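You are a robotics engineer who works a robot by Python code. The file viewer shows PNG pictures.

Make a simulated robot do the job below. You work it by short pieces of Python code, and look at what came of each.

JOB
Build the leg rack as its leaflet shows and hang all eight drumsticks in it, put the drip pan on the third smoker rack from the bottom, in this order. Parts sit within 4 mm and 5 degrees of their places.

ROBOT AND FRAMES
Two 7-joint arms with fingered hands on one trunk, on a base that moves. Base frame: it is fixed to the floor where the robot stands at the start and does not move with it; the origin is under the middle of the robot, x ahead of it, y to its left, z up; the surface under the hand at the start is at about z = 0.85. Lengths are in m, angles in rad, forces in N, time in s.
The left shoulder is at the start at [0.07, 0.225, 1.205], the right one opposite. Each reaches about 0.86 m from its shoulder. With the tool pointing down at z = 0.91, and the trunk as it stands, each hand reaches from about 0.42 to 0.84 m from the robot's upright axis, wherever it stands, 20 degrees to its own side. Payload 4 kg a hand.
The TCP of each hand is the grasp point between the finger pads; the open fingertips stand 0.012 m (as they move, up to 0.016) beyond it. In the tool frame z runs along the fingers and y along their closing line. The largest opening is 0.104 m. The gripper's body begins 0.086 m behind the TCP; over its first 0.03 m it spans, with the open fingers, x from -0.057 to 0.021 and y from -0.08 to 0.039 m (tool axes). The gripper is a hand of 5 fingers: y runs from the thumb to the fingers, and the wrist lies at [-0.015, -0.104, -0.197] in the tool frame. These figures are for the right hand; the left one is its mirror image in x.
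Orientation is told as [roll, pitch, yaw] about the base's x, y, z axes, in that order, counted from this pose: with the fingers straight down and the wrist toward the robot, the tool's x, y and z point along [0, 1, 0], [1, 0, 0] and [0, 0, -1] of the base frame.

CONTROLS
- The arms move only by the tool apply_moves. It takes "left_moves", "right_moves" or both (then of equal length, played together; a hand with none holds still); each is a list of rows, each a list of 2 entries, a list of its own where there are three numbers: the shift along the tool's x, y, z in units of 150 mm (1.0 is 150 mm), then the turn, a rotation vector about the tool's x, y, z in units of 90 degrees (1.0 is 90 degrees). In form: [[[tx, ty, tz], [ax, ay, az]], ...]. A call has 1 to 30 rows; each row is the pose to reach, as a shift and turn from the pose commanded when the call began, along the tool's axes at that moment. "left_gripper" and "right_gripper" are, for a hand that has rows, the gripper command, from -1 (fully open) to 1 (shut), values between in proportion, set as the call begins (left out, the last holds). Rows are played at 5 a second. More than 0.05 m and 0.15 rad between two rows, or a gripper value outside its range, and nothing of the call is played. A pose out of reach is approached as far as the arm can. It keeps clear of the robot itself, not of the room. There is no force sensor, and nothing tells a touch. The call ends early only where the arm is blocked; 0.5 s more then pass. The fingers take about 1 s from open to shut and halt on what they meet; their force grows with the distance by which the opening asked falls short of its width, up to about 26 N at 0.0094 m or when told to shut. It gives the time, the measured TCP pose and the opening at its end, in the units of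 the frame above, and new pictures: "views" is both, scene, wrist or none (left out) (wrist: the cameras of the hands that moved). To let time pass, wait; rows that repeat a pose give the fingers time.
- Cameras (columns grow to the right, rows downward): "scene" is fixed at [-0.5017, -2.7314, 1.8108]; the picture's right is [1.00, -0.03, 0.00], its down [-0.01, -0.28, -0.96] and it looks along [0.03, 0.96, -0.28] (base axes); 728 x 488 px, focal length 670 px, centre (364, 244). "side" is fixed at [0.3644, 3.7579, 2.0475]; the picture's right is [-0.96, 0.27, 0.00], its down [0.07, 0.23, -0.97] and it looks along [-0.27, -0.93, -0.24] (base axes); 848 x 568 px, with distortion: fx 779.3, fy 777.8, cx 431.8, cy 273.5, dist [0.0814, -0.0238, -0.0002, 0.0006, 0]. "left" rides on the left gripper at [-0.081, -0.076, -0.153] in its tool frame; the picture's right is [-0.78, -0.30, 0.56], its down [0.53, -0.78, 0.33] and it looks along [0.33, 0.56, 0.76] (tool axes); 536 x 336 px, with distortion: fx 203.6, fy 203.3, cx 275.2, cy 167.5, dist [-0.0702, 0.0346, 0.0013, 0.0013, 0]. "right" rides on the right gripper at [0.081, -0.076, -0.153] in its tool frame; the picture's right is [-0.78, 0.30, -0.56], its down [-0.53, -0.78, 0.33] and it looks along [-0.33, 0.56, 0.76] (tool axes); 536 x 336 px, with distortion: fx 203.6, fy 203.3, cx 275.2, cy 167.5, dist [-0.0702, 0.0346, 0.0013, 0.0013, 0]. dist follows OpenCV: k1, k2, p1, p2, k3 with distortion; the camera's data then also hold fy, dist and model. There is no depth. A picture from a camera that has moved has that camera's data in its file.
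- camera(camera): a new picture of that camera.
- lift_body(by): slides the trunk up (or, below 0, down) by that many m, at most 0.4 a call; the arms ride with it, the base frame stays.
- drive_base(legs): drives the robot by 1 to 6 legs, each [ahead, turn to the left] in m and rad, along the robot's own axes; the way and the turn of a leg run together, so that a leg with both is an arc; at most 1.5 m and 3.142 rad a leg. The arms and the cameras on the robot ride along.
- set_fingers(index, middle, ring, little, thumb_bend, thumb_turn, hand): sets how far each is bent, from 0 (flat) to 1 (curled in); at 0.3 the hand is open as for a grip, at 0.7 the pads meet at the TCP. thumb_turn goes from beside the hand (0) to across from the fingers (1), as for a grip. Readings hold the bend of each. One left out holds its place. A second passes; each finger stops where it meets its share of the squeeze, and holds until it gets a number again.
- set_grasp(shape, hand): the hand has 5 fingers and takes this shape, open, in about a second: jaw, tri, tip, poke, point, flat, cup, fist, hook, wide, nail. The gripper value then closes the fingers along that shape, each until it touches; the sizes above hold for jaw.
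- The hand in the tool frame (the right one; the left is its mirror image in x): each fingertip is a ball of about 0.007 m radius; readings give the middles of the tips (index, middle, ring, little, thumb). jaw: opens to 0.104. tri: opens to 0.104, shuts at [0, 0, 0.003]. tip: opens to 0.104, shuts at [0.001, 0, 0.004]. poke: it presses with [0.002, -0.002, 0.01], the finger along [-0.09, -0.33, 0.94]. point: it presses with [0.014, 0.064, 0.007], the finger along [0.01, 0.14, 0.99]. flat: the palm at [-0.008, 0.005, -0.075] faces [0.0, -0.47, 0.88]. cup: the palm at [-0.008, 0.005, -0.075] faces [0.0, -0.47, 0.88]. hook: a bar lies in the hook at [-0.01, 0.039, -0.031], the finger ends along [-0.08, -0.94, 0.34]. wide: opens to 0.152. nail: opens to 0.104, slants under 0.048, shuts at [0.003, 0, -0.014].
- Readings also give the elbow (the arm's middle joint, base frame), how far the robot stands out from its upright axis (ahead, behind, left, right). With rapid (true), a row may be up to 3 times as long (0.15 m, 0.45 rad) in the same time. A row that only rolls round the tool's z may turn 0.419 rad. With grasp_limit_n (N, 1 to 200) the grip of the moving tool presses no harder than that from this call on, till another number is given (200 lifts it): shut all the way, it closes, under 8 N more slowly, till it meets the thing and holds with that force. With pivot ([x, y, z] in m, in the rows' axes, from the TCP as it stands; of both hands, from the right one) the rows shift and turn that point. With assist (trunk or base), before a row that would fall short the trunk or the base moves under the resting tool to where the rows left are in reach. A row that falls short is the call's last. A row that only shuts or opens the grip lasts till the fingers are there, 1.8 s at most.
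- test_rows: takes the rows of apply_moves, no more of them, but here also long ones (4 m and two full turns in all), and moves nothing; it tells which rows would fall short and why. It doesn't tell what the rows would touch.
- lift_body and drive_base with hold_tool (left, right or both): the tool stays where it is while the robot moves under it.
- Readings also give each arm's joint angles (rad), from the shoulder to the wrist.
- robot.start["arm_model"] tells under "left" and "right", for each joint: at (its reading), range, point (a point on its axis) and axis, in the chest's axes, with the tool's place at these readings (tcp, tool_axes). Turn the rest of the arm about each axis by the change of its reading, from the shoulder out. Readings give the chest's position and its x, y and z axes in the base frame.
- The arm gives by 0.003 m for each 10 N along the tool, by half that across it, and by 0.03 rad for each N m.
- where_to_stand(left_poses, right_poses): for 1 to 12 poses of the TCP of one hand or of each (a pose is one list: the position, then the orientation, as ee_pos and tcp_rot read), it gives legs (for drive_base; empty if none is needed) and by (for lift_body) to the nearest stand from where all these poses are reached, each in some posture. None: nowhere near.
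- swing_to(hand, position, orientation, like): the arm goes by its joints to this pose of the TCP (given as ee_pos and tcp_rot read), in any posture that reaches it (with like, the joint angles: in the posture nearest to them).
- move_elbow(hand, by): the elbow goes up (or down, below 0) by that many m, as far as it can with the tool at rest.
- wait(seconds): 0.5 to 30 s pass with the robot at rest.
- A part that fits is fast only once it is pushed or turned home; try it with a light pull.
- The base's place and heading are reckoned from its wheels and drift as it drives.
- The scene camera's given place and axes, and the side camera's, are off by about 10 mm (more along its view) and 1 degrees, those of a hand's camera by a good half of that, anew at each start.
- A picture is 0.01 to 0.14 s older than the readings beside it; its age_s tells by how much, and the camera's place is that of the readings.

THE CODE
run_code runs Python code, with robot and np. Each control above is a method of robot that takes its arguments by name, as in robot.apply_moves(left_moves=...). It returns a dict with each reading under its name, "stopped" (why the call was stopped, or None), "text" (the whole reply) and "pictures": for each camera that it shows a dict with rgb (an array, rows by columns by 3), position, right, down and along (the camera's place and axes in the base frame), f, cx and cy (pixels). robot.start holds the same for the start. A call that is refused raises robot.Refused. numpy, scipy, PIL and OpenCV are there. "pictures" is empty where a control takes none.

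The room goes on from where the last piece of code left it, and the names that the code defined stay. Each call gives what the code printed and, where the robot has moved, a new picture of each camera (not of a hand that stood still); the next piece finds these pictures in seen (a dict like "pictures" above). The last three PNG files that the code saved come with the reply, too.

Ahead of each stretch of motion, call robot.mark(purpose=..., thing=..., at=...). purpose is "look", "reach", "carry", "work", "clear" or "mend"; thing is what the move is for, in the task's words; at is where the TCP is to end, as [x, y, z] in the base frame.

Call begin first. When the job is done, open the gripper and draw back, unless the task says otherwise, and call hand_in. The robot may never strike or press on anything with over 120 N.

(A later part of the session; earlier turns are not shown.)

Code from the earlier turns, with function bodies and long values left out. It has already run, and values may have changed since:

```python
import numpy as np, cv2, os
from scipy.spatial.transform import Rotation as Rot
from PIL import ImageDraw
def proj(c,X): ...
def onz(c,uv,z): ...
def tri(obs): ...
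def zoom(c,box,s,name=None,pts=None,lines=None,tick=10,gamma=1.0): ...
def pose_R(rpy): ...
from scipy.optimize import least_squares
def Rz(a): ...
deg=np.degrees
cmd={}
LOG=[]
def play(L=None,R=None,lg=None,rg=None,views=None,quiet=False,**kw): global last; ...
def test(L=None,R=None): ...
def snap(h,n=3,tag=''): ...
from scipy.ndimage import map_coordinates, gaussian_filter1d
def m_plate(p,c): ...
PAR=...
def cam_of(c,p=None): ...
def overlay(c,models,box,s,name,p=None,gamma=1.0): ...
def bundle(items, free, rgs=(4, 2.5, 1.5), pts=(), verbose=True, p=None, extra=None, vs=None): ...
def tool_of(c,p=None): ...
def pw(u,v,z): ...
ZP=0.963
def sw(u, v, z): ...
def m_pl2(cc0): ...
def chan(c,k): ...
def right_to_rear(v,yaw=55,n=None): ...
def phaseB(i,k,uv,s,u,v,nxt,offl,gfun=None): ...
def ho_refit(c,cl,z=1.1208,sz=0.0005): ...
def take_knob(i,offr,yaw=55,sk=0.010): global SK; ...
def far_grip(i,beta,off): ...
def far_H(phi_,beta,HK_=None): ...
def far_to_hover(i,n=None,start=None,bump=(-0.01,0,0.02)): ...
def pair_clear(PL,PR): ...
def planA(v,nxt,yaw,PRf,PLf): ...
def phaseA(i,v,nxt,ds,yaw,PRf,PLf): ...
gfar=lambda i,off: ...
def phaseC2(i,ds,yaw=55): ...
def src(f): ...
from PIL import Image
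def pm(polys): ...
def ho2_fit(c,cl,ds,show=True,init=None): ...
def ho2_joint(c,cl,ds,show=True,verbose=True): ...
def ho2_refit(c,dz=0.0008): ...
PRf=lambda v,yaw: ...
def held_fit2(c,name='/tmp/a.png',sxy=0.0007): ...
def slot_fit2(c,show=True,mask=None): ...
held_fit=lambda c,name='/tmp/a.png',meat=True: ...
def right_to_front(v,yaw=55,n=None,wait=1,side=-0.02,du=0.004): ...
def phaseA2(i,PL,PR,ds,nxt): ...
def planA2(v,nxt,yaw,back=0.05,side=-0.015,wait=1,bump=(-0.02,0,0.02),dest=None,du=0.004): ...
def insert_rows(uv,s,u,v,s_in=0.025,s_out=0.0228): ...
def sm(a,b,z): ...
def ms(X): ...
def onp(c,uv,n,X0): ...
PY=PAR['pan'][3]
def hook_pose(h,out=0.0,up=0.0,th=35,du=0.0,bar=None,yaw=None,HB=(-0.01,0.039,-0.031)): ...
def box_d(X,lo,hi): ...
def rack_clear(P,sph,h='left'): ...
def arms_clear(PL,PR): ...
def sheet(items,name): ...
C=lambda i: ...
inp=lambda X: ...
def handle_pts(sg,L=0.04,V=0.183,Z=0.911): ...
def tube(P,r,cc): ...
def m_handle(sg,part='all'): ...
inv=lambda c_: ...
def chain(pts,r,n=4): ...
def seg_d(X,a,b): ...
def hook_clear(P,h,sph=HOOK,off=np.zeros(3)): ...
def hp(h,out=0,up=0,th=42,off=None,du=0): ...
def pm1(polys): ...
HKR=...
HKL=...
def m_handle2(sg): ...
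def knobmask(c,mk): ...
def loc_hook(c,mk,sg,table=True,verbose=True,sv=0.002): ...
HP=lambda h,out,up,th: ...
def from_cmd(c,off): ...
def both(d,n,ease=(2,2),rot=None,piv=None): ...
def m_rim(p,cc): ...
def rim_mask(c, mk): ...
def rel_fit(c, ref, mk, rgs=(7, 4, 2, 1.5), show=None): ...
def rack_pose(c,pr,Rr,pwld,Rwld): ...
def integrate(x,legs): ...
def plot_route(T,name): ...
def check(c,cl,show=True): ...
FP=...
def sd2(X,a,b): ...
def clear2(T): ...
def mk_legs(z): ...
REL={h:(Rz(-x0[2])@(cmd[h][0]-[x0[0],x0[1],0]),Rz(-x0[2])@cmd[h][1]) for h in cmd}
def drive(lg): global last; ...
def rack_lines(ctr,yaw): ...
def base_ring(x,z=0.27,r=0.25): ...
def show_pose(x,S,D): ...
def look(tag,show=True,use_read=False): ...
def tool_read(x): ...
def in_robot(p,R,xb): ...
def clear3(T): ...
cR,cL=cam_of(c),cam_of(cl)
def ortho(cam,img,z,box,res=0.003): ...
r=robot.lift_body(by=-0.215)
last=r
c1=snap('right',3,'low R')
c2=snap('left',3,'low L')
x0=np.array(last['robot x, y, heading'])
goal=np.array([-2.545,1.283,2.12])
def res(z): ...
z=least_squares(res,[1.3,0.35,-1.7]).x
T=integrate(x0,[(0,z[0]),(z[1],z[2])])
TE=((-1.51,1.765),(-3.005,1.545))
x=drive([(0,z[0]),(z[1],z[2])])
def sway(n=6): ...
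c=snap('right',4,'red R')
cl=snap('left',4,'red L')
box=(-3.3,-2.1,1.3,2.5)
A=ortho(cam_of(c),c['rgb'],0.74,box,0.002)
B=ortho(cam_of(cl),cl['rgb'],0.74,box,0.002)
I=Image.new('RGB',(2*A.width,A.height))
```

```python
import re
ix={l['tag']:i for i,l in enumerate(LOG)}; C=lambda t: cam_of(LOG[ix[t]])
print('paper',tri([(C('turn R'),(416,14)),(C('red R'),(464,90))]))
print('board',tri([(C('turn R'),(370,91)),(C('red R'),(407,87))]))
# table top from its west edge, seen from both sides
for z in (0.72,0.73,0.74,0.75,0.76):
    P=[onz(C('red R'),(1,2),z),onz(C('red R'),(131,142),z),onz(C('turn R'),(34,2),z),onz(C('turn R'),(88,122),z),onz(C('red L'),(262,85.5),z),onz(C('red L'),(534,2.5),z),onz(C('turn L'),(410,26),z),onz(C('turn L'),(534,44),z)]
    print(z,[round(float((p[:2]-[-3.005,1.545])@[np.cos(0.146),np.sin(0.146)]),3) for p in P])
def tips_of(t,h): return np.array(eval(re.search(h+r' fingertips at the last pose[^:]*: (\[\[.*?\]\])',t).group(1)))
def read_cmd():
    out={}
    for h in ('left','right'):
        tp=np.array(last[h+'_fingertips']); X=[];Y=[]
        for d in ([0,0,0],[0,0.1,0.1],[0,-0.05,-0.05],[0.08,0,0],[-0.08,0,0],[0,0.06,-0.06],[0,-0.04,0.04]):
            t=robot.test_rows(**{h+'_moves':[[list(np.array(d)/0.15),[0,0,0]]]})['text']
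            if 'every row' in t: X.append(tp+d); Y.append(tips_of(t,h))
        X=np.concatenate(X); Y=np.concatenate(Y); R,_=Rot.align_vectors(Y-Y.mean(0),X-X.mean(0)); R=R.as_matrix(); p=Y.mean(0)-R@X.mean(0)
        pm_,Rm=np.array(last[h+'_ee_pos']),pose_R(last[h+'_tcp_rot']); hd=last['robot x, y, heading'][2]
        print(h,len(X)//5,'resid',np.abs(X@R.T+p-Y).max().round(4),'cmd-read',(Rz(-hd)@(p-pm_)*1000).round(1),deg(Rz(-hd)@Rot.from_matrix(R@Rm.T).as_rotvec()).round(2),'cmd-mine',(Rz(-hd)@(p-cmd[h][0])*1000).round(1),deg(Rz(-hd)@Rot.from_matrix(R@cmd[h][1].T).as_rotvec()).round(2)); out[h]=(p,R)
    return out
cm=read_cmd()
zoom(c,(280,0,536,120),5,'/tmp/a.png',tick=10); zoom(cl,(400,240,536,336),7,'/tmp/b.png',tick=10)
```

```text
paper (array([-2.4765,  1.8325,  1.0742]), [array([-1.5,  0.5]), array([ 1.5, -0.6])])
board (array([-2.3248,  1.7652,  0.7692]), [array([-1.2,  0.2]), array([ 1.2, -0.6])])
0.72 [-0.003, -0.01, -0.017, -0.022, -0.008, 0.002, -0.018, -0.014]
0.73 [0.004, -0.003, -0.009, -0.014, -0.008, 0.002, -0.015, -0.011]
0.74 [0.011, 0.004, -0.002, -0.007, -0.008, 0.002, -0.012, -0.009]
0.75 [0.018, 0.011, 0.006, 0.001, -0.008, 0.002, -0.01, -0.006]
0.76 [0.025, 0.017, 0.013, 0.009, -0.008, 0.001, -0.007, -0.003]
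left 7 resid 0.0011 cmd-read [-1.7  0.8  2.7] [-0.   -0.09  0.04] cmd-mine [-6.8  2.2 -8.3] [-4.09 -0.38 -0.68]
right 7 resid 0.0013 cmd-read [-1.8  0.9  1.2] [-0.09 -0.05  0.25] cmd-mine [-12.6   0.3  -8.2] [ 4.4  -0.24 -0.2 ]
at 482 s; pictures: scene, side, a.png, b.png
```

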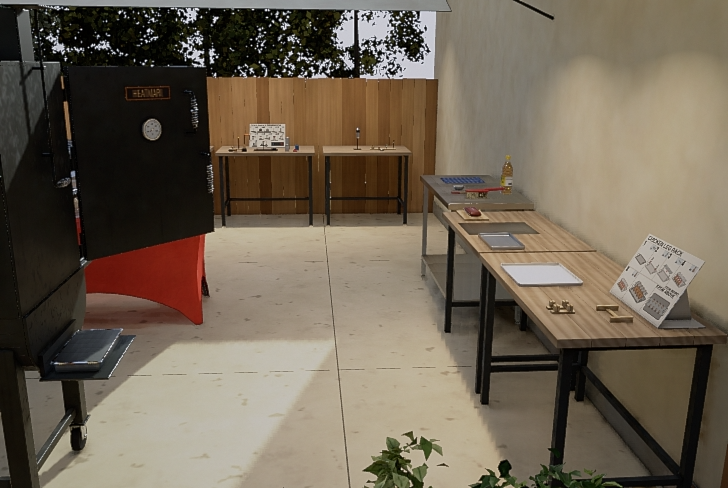

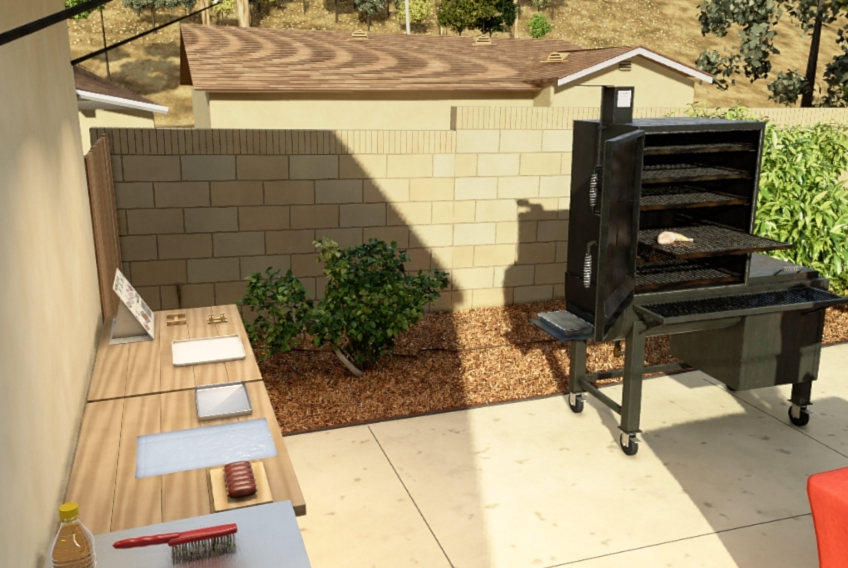

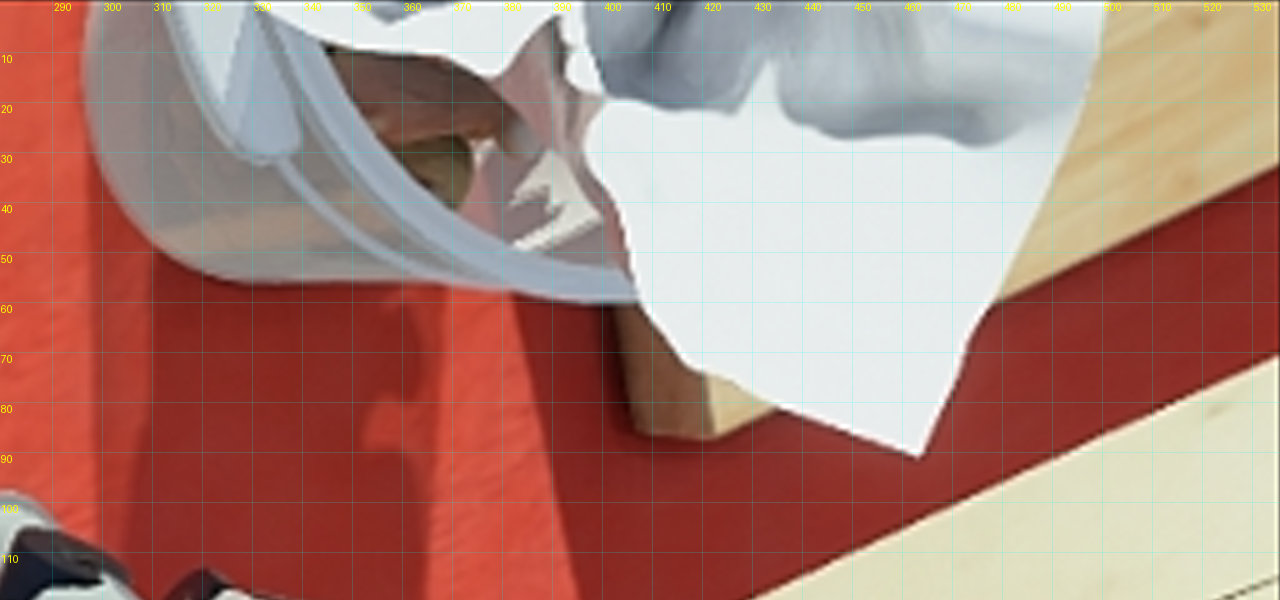

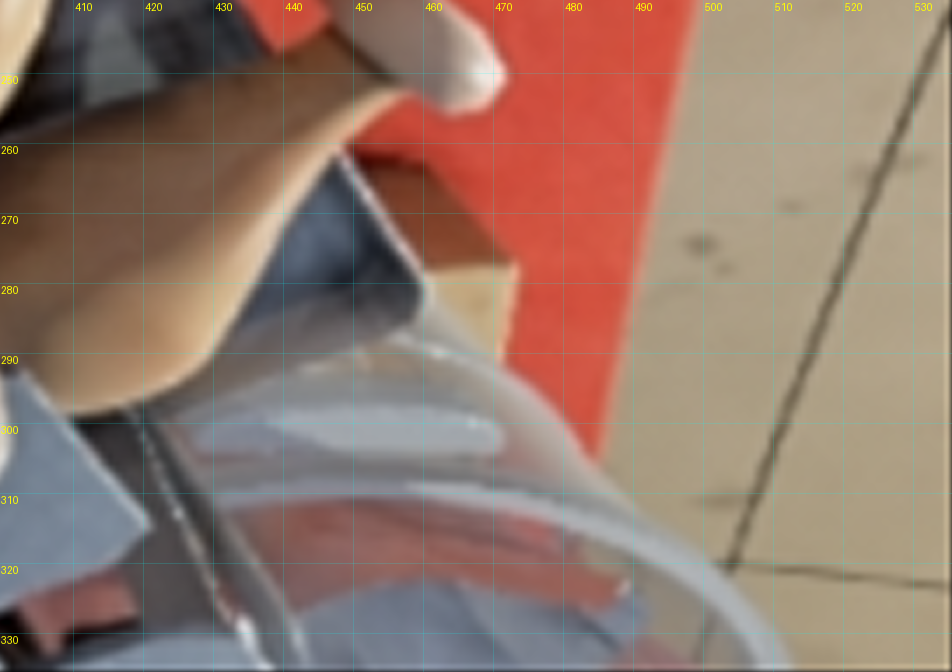

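```python
x0=np.array(last['robot x, y, heading']); goal=np.array([-2.755,1.257,1.765])
for h in cmd: REL[h]=(Rz(-x0[2])@(cm[h][0]-[x0[0],x0[1],0]),Rz(-x0[2])@cm[h][1])
def res(z):
    T=integrate(x0,mk_legs(z)); tt=[np.sqrt(np.hypot((d/0.05)**2,(a/0.08)**2)) for d,a in mk_legs(z)]
    return np.r_[(T[-1]-goal)*100,np.sqrt(sum(tt))*0.1,np.maximum(0,0.05-(sd2(T[:,:2],*TE)-0.27))*50]
z=least_squares(res,[-0.03,1.15,0.22,-0.1,0.02,-1.4],bounds=([-0.3,0,0,-1,-0.01,-2],[0.3,2,0.5,1,0.3,0])).x; legs=mk_legs(z); print(np.round(legs,3))
T=integrate(x0,legs); print('base to table',(sd2(T[:,:2],*TE)-0.27).min().round(3),T[::30].round(3))
for (a,b),r_ in [((0.62,-0.19),0.04),((0.53,-0.23),0.03),((0.70,0.15),0.02)]:
    X=T[:,:2]+np.c_[np.cos(T[:,2])*a-np.sin(T[:,2])*b,np.sin(T[:,2])*a+np.cos(T[:,2])*b]; print((a,b),'tub',(np.linalg.norm(X-[-2.44,2.01],axis=1).min()-0.13-r_).round(3),'paper',(np.linalg.norm(X-[-2.4765,1.8325],axis=1).min()-r_).round(3),'min',X.min(0).round(2))
```

```text
[[-0.266  0.443]
 [ 0.433  0.395]
 [-0.002 -1.187]]
base to table 0.05 [[-2.541  1.286  2.114]
 [-2.358  1.096  2.557]
 [-2.756  1.258  2.952]
 [-2.755  1.257  1.765]]
(0.62, -0.19) tub 0.101 paper 0.183 min [-3.33  1.56]
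(0.53, -0.23) tub 0.073 paper 0.114 min [-3.23  1.58]
(0.7, 0.15) tub 0.455 paper 0.535 min [-3.47  1.24]
at 482 s; pictures: none, as the robot has not moved
```

```python
print([onz(C('red R'),uv,0).round(2) for uv in ((2,212),(60,268),(95,305))],[onz(C('turn R'),uv,0).round(2) for uv in ((2,210),(30,60))])
sheet([(ix['red R'],(0,150,150,336),4),(ix['turn L'],(0,0,200,240),3)],'/tmp/a.png')
box=(-4.6,-2.0,0,2.6)
A=ortho(C('red R'),LOG[ix['red R']]['rgb'],0,box,0.004); B=ortho(C('turn R'),LOG[ix['turn R']]['rgb'],0,box,0.004)
I=Image.new('RGB',(2*A.width,A.height)); I.paste(A,(0,0)); I.paste(B,(A.width,0)); I.save('/tmp/b.png')
```

```text
[array([-4.62,  1.69,  0.  ]), array([-4.73,  1.11,  0.  ]), array([-4.83,  0.59,  0.  ])] [array([-4.19,  0.78,  0.  ]), array([-3.75,  1.72,  0.  ])]
at 482 s; pictures: a.png, b.png
```

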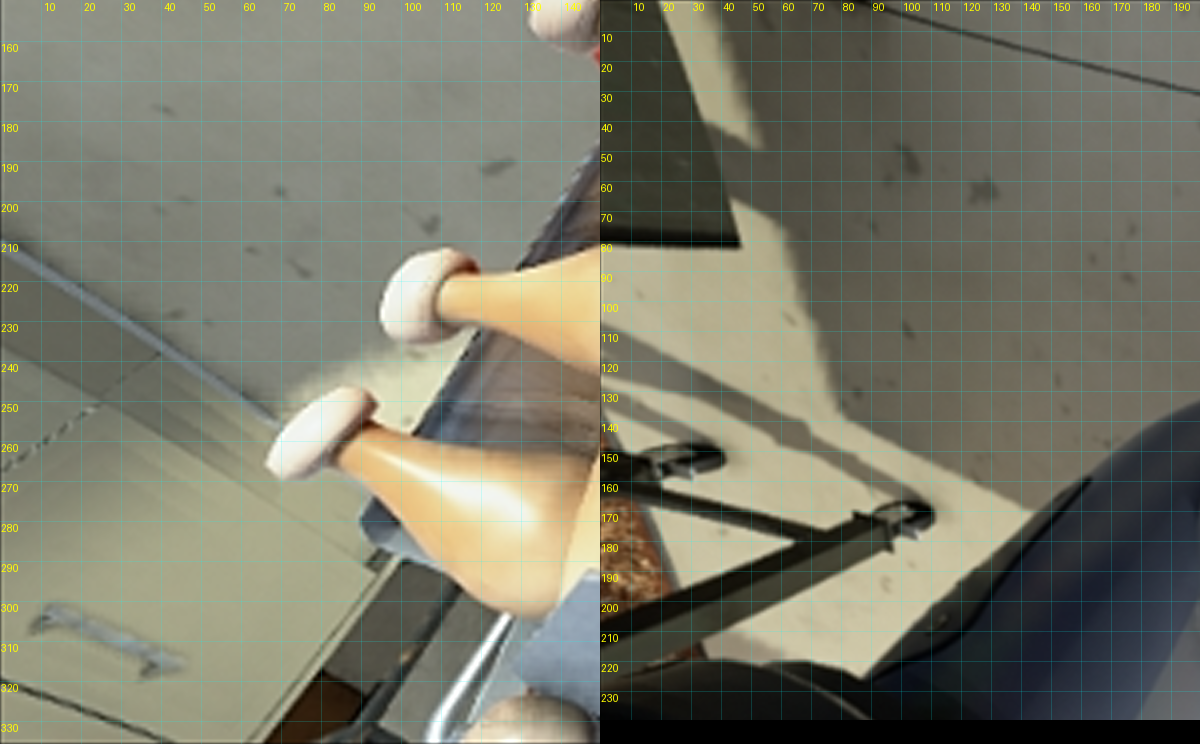

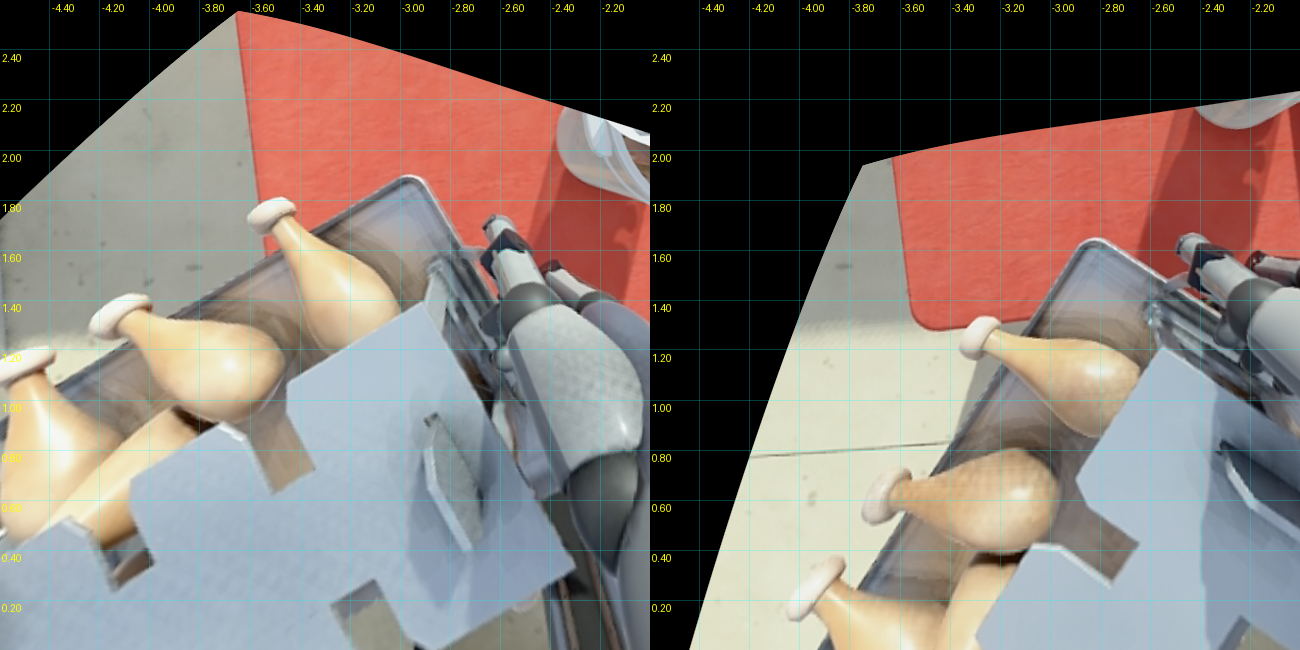

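```python
def res(z): return integrate(x0,[(-0.08,z[0]),(z[1],0.08),(0.0,z[2])])[-1]-goal
z=least_squares(res,[0.95,0.28,-1.4]).x; legs=[(-0.08,z[0]),(z[1],0.08),(0.0,z[2])]; T=integrate(x0,legs); print(np.round(legs,3),(sd2(T[:,:2],*TE)-0.27).min().round(3))
x=drive(legs); print(last['text'][-60:]); print(sway(4).T)
c=snap('right',4,'sq R'); c['id']=len(LOG)-1
cl=snap('left',4,'sq L'); cl['id']=len(LOG)-1
box=(-3.3,-2.1,1.3,2.5)
A=ortho(cam_of(c),c['rgb'],0.74,box,0.002); B=ortho(cam_of(cl),cl['rgb'],0.74,box,0.002)
I=Image.new('RGB',(2*A.width,A.height)); I.paste(A,(0,0)); I.paste(B,(A.width,0)); I.save('/tmp/a.png')
cm=read_cmd()
```

```text
[[-0.08   0.947]
 [ 0.28   0.08 ]
 [ 0.    -1.376]] 0.051
t 516.0 took 35.1 None [-2.7512  1.2483  1.761 ] [0.54, 0.53, 0.56, 0.17, 0.76, 0.13] [0.54, 0.53, 0.56, 0.18, 0.75, 0.13]
0.0027], [-0.9824, -0.1868, 0.0004], [-0.0001, 0.0027, 1.0]]
[[ 618.  618.  618.  618.]
 [-217. -217. -217. -217.]
 [1285. 1285. 1285. 1285.]]
left 7 resid 0.0011 cmd-read [-2.5  0.6  3.7] [ 0.83 -0.33 -0.07] cmd-mine [ 3.4 -0.9 -0. ] [ 0.03 -0.06  0.3 ]
right 7 resid 0.0009 cmd-read [-2.2  0.1  3. ] [-0.97 -0.23  0.27] cmd-mine [ 4.5 -0.8 -0.1] [-0.02 -0.03  0.32]
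at 516 s; pictures: scene, right, left, side, a.png
```

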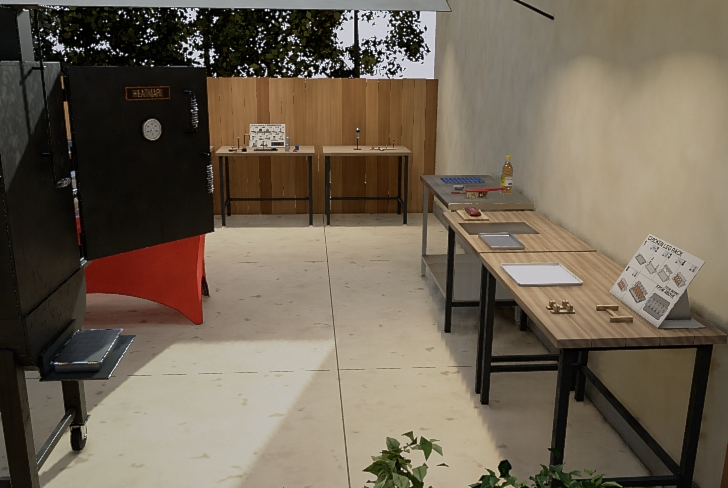

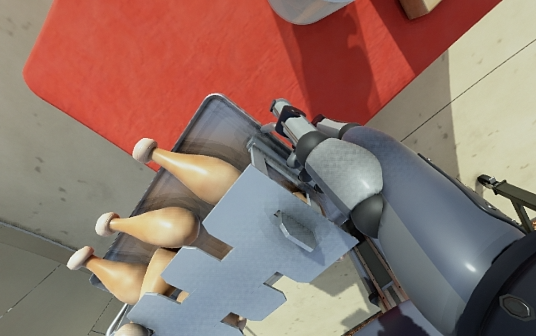

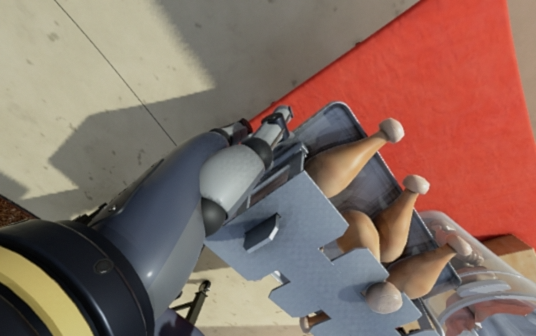

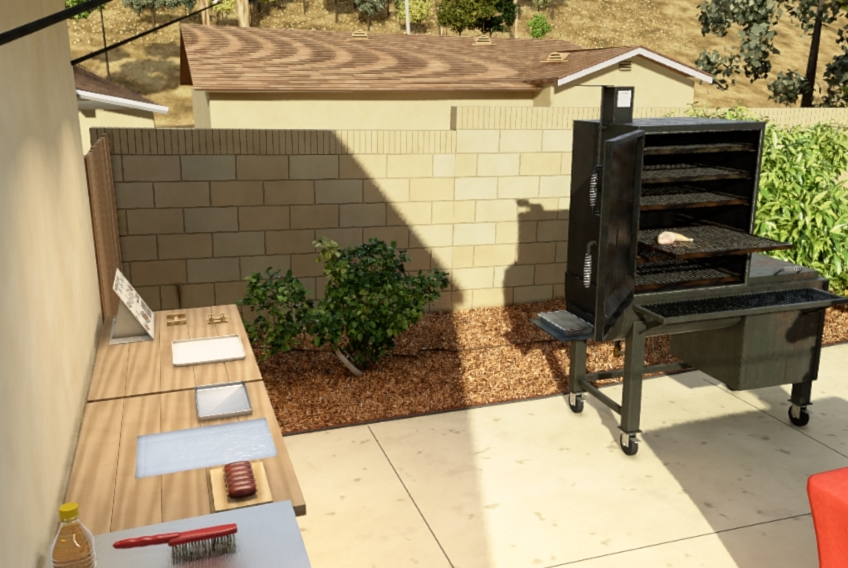

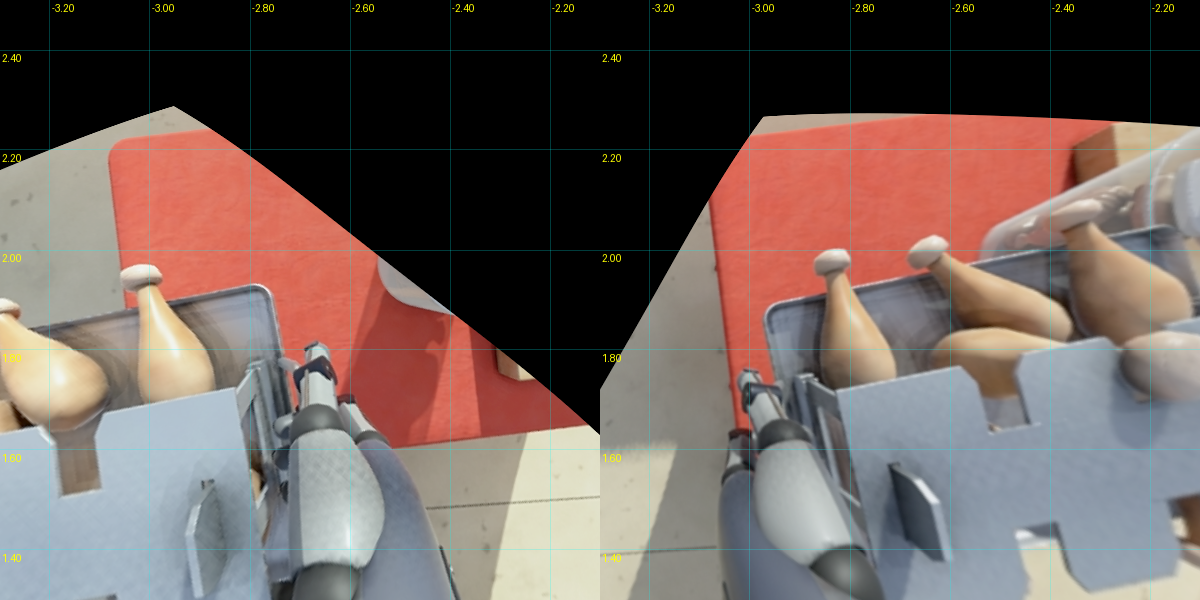

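```python
for h in cmd: cmd[h]=cm[h]
hd=x[2]; mid=(np.array(last['left_ee_pos'])+np.array(last['right_ee_pos']))/2; print(Rz(-hd)@(mid-[x[0],x[1],0]))
bottom=mid[2]-0.0675; print(bottom)
d=Rz(hd)@[-0.008,0.0,0]+[0,0,0.757-bottom]
PL,PR=both(d,16,ease=(4,5))
t=test(L=PL,R=PR); assert 'every row' in t, t
robot.mark(purpose='mend',thing='drip pan',at=list(map(float,PR[-1][0]-[0,0,0.02])))
r=play(L=PL,R=PR,quiet=True); print({k:r[k] for k in ('stopped','time_s','left_ee_pos','right_ee_pos','left_bend','right_bend','right_elbow','left_joint angles','right_joint angles','chest position')})
c=snap('right',4,'down R'); c['id']=len(LOG)-1
cl=snap('left',4,'down L'); cl['id']=len(LOG)-1
zoom(c,(0,0,536,336),2.4,'/tmp/a.png',tick=20,gamma=0.8); zoom(cl,(0,0,536,336),2.4,'/tmp/b.png',tick=20,gamma=0.8)
```

```text
[ 0.5373 -0.0041  1.1311]
1.06365
{'stopped': None, 'time_s': 519.5, 'left_ee_pos': [-2.9807, 1.7432, 0.8233], 'right_ee_pos': [-2.7145, 1.7921, 0.8237], 'left_bend': [0.54, 0.53, 0.56, 0.17, 0.76, 0.13], 'right_bend': [0.54, 0.53, 0.56, 0.18, 0.75, 0.13], 'right_elbow': [-2.3751, 1.6158, 1.1026], 'left_joint angles': [0.829, 0.7, -1.121, 1.553, 1.232, -1.299, 2.283], 'right_joint angles': [1.009, 0.759, -1.391, 1.559, 1.377, -1.152, 2.304], 'chest position': [-2.7524, 1.2539, 1.2334]}
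at 519 s; pictures: scene, right, left, side, a.png, b.png
```

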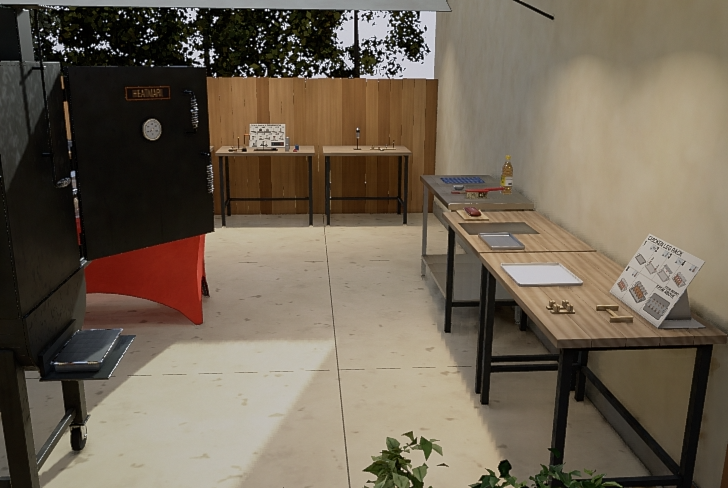

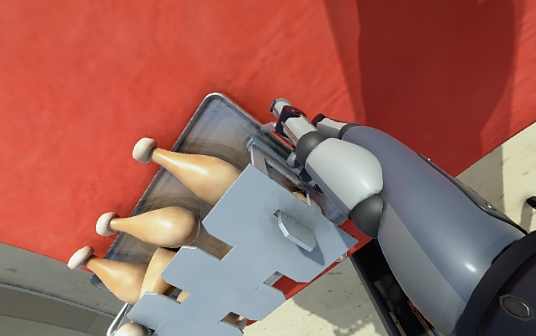

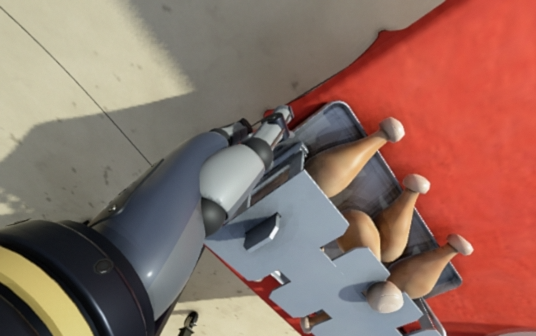

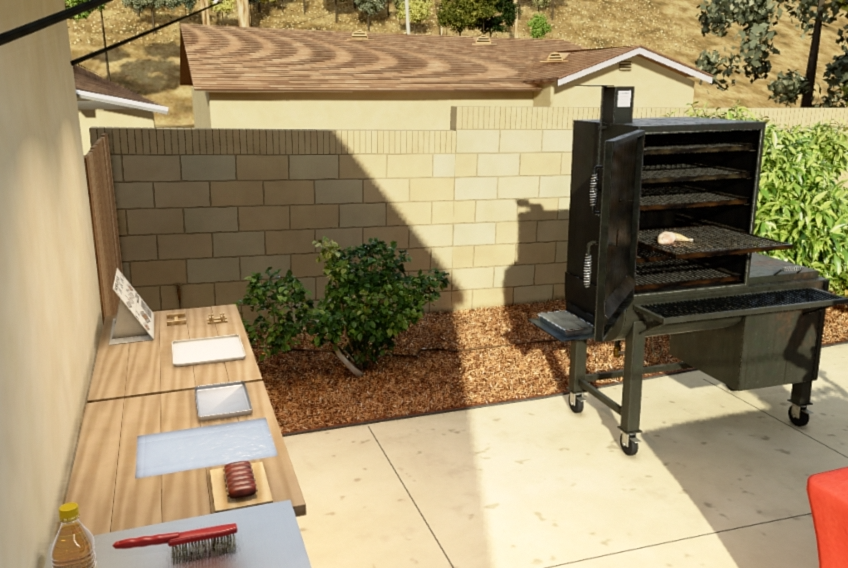

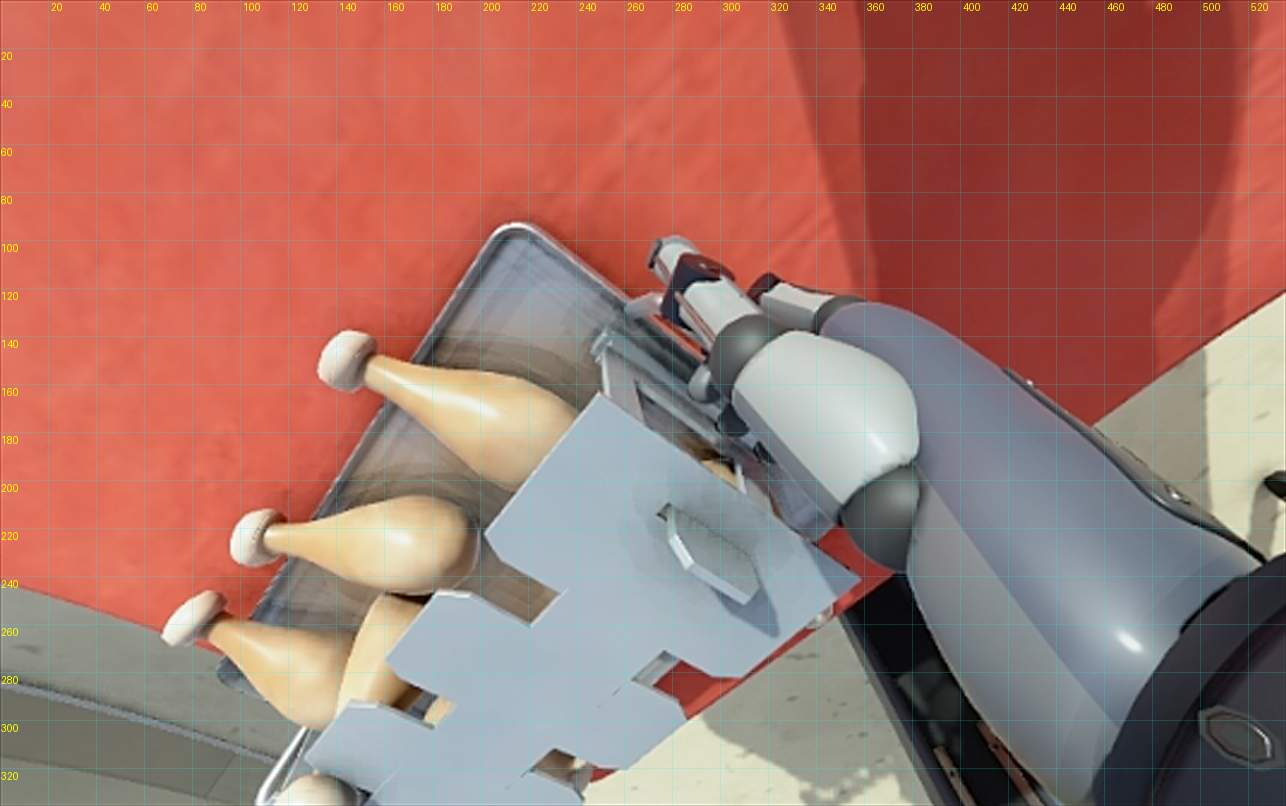

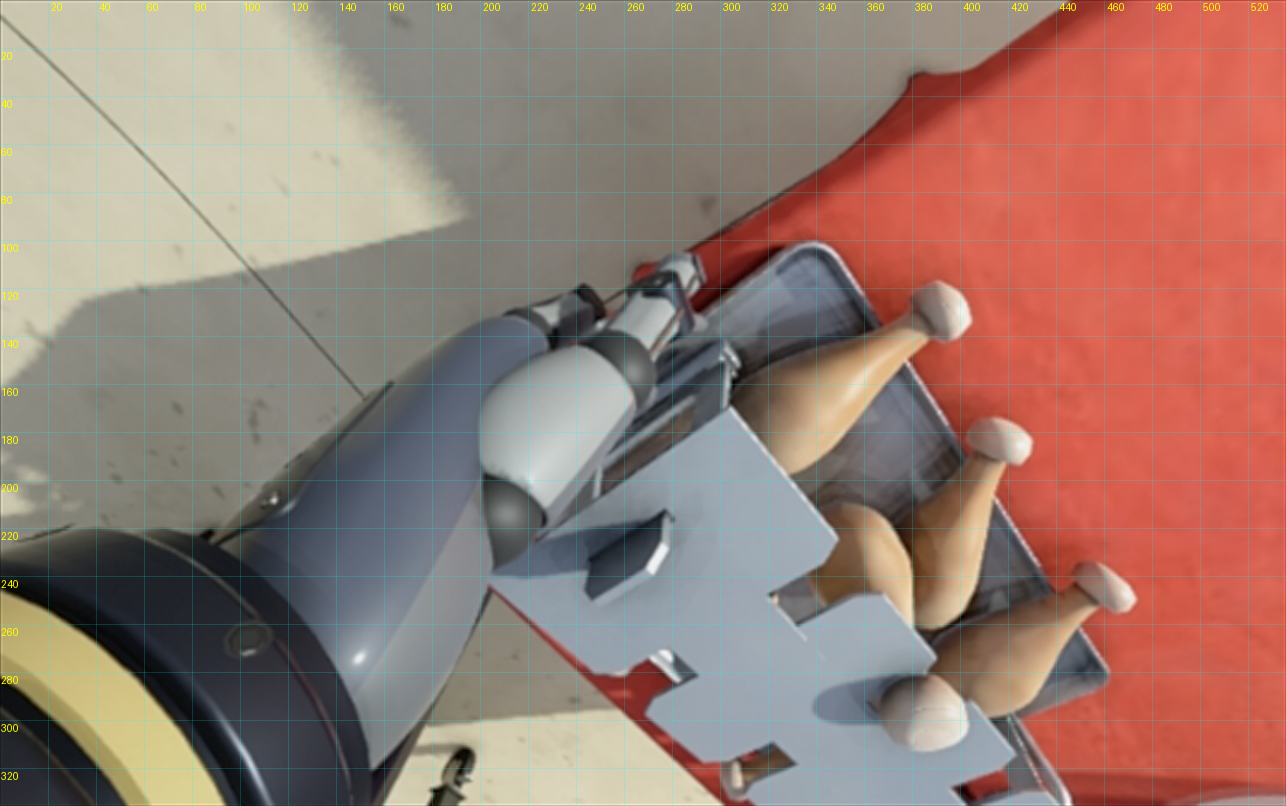

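```python
ix={l['tag']:i for i,l in enumerate(LOG)}
def red_edge(t,p0,p1,n=12):
    x_=LOG[ix[t]]; I=x_['rgb'].astype(np.float32); red=300*(I[...,0]-I[...,1])/(I.sum(2)+30); p0,p1=np.array(p0,float),np.array(p1,float); d=(p1-p0)/np.linalg.norm(p1-p0); nn=np.array([-d[1],d[0]]); out=[]
    for f in np.linspace(0,1,n):
        q=p0+(p1-p0)*f; s_=np.arange(-6,6.01,0.2); pr=map_coordinates(red,[q[1]+s_*nn[1],q[0]+s_*nn[0]],order=1,mode='nearest'); g=np.abs(gaussian_filter1d(pr,4,order=1)); out.append(q+s_[g.argmax()]*nn)
    return np.array(out)
E={'near':[('down R',(532,123),(460,175)),('sq R',(498,3),(378,112)),('down L',(210,250),(298,332))],'west':[('down R',(4,245),(62,260)),('sq R',(40,100),(150,166)),('sq L',(388,2),(296,88))]}
for nm,L in E.items():
    pts=[(t,red_edge(t,a,b)) for t,a,b in L]; nrm=np.array([-np.sin(0.14),np.cos(0.14)]) if nm=='near' else np.array([np.cos(0.14),np.sin(0.14)])
    for z in (0.73,0.74,0.75,0.76): print(nm,z,[np.round([(onz(C(t),uv,z)[:2]-[-3.005,1.545])@nrm for uv in P[[0,-1]]],4).tolist() for t,P in pts])
def pnp(x_,obs,ref):
    d={k:x_[k] for k in ('rgb','h','f','fy','cx','cy','dist')}; r0=LOG[ref]
    for k in ('position','right','down','along'): d[k]=r0[k]
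    d['tag']='rel'; d['id']=5000+x_['id']; v='v%d'%d['id']; PAR[v]=PAR['v%d'%ref].copy()
    def f(z): PAR[v]=z; return np.concatenate([proj(cam_of(d),X)-uv for X,uv in obs]+[z*2])
    s_=least_squares(f,PAR[v],x_scale=0.001); PAR[v]=s_.x; x_['rel']=d; return d,np.abs(s_.fun[:-6]).max()
dR,e1=pnp(c,[(sw(0.05,-0.165,ZP),(249.5,163)),(sw(-0.05,-0.165,ZP),(358,241)),(sw(0.0202,-0.096-0.0089,ZP),(236,245.5)),(sw(0.0202,-0.096+0.0089,ZP),(221,260)),(sw(-0.0202,-0.096-0.0089,ZP),(276,271.5)),(sw(-0.0202,-0.096+0.0089,ZP),(263,284.5))],159)
dL,e2=pnp(cl,[(sw(0.05,0.165,ZP),(304,169.5)),(sw(-0.05,0.165,ZP),(203.5,243)),(sw(0.0202,0.096+0.0089,ZP),(319,248)),(sw(0.0202,0.096-0.0089,ZP),(335,265)),(sw(-0.0202,0.096-0.0089,ZP),(290.5,281))],160)
print(e1,e2)
def rel2(x_,d,mk,show=None):
    v='v%d'%d['id']; I=d['rgb'].astype(np.float32); d['ch_nrb']=-chan(d,'rb')
    bundle([(d,m_pl2(cam_of(d)),'nrb','in',3,0.5,mk),(d,m_plate,'nrb','in',3,0.7,mk),(d,m_rim,'nrb','in',6,0.5,rim_mask(d,mk))],[v],rgs=(5,3,1.5),verbose=True,vs=np.array([.01]*3+[.06]*3))
    if show: overlay(d,[m_plate,m_rim],(50,80,400,336) if x_['h']=='right' else (170,80,520,336),3.5,show,gamma=0.8)
    pr,Rr=tool_of(d); sg=1 if x_['h']=='left' else -1; pw_,Rw=tool_read(x_)
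    Q=Rw@Rr.T; ctr_=pw_+[0,0,-0.0015]+Q@(pw(0,0,0.852)-pr); A=Q@Rz(PY)
    print(x_['tag'],'centre',ctr_.round(4),'far side up',round(float(deg(A[2,0])),2),'left side up',round(float(deg(A[2,1])),2),'yaw',round(float(np.arctan2(A[1,0],A[0,0])),4),'bar in tool',(Rr.T@(pw(0.0015,sg*0.1847-0.0013,0.91)-pr)).round(4)); return ctr_,A
rel2(c,dR,HKR,'/tmp/a.png'); rel2(cl,dL,HKL,'/tmp/b.png')
```

```text
near 0.73 [[-0.0268, -0.0239], [-0.0231, -0.0171], [-0.0126, -0.0195]]
near 0.74 [[-0.0137, -0.0109], [-0.0172, -0.0113], [-0.0012, -0.0079]]
near 0.75 [[-0.0006, 0.0022], [-0.0113, -0.0056], [0.0101, 0.0038]]
near 0.76 [[0.0126, 0.0152], [-0.0054, 0.0002], [0.0215, 0.0154]]
west 0.73 [[-0.0119, -0.0128], [0.0026, -0.004], [-0.0467, -0.0067]]
west 0.74 [[0.0047, 0.0037], [0.0097, 0.0032], [-0.0464, -0.0072]]
west 0.75 [[0.0212, 0.0203], [0.0168, 0.0104], [-0.0462, -0.0076]]
west 0.76 [[0.0378, 0.0369], [0.0238, 0.0176], [-0.0459, -0.0081]]
1.306210527135363 2.2973828736041924
{5183: (132, 0.41)} []
v5183 [ 0.0276  0.0019 -0.0004  0.0238  0.1097  0.0434] sd [0.2 0.3 0.2 1.5 1.1 0.9]
down R centre [-2.848   1.7612  0.7515] far side up -4.16 left side up 0.07 yaw 1.7718 bar in tool [ 0.0004  0.0423 -0.0316]
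{5184: (98, 0.25)} []
v5184 [-0.0206 -0.0004  0.0003  0.017  -0.096  -0.0545] sd [0.3 0.3 0.2 1.6 1.3 1.1]
down L centre [-2.8492  1.7603  0.7522] far side up -3.89 left side up -0.24 yaw 1.7716 bar in tool [ 0.0056  0.0409 -0.0333]
at 519 s; pictures: a.png, b.png
```

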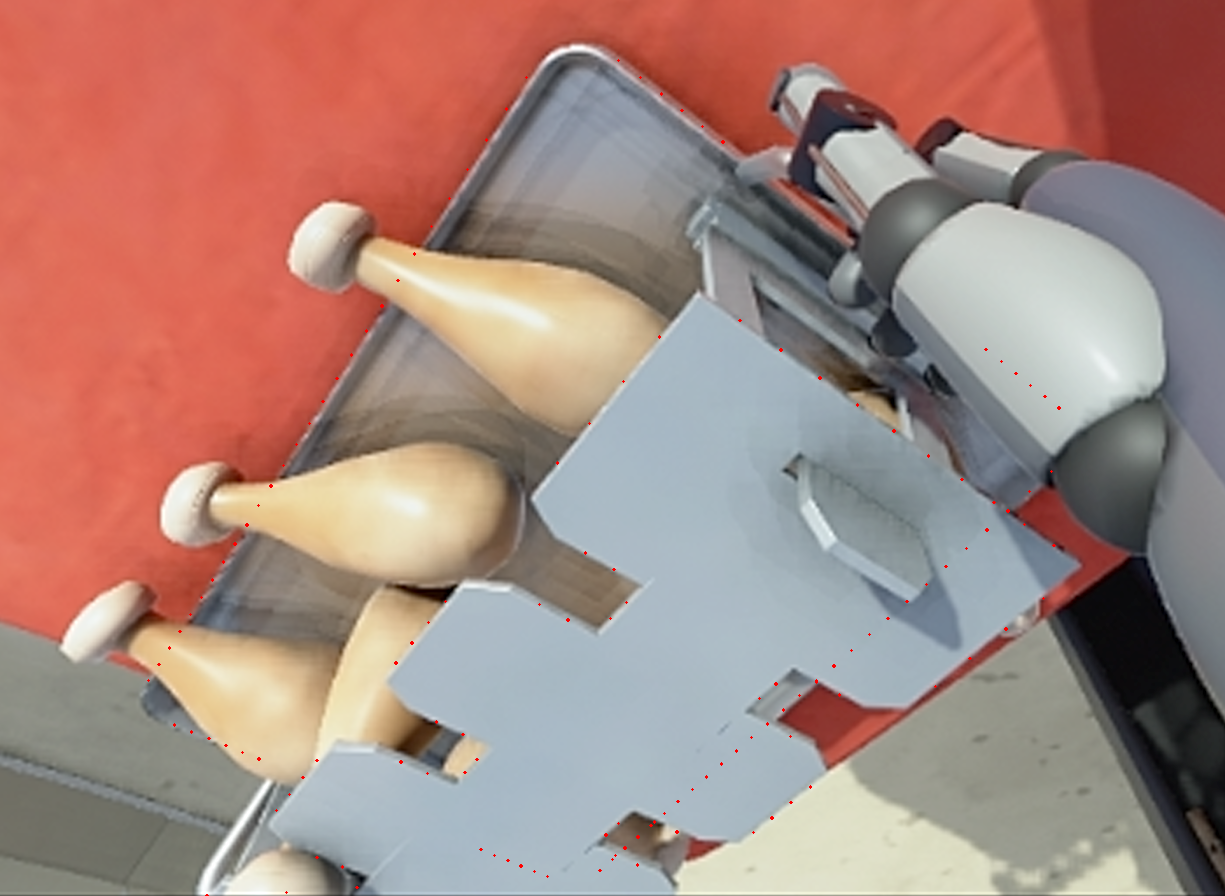

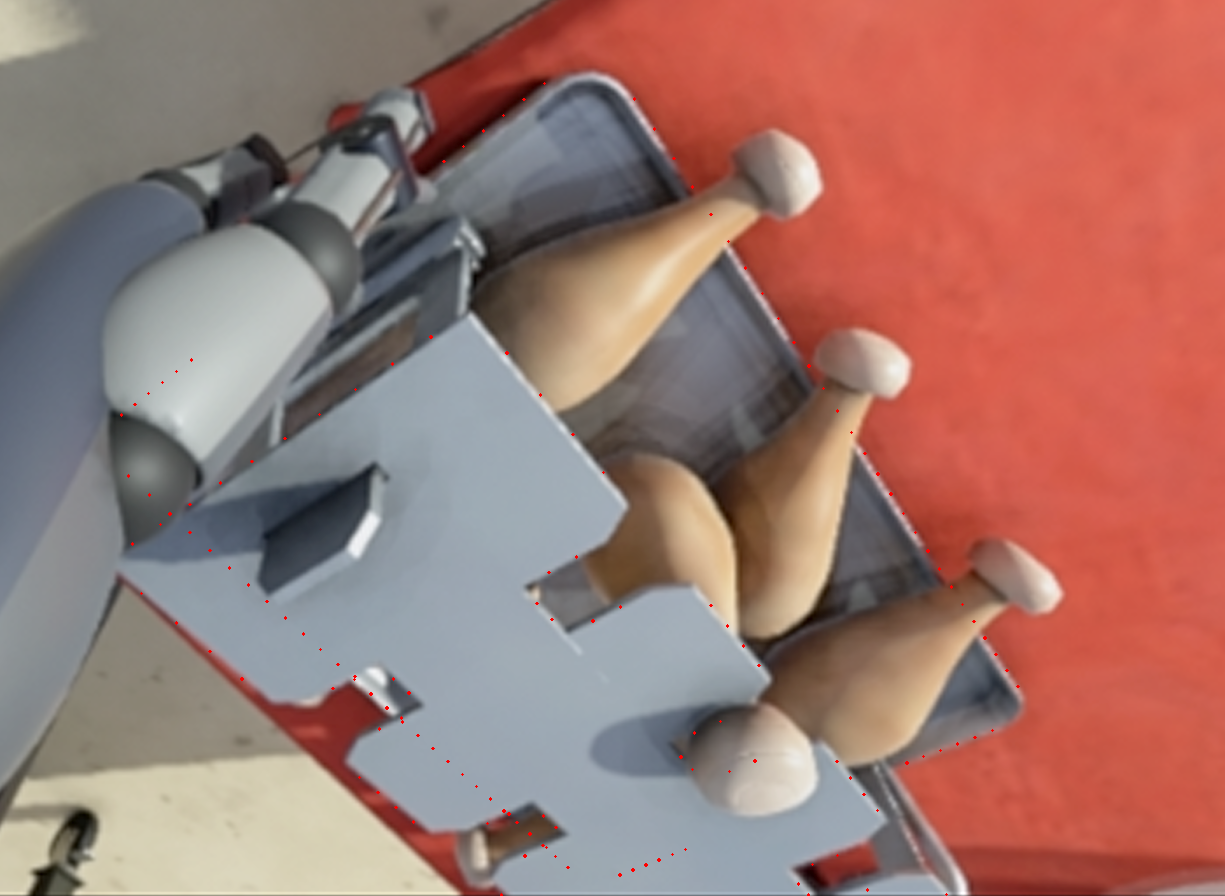

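```python
PL,PR=both(Rz(hd)@[-0.003,0,0]+[0,0,-0.0205],7,ease=(2,3))
r=play(L=PL,R=PR,quiet=True); print({k:r[k] for k in ('stopped','time_s','left_bend','right_bend','left_fingertips','right_fingertips')})
cp,clp=c,cl
c=snap('right',4,'set R'); c['id']=len(LOG)-1
cl=snap('left',4,'set L'); cl['id']=len(LOG)-1
def rel_from(x_,prev,dv=None):
    d={k:x_[k] for k in ('rgb','h','f','fy','cx','cy','dist')}
    for k in ('position','right','down','along'): d[k]=prev[k]
    d['tag']='rel'; d['id']=5000+x_['id']; PAR['v%d'%d['id']]=PAR['v%d'%prev['id']].copy() if dv is None else dv.copy(); x_['rel']=d; return d
zoom(c,(150,100,400,336),5,'/tmp/a.png',tick=10); zoom(cl,(170,100,420,336),5,'/tmp/b.png',tick=10)
for x_ in (c,cl): print(((tool_read(x_)[0]-x_['cmd'][0])*1000).round(1))
```

```text
{'stopped': None, 'time_s': 521.2, 'left_bend': [0.59, 0.53, 0.58, 0.17, 0.76, 0.13], 'right_bend': [0.6, 0.53, 0.59, 0.18, 0.75, 0.13], 'left_fingertips': [[-0.008, 0.0326, -0.017], [0.0098, 0.0367, -0.0098], [0.0279, 0.0309, -0.017], [0.0491, 0.0653, -0.025], [-0.0496, 0.048, -0.0411]], 'right_fingertips': [[0.0083, 0.0333, -0.0159], [-0.0116, 0.0369, -0.0102], [-0.0277, 0.0309, -0.0167], [-0.0501, 0.0651, -0.0241], [0.0494, 0.0498, -0.0424]]}
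[-1.5  0.2 -0.5]
[-2.1  0.2  0.4]
at 521 s; pictures: scene, right, left, side, a.png, b.png
```

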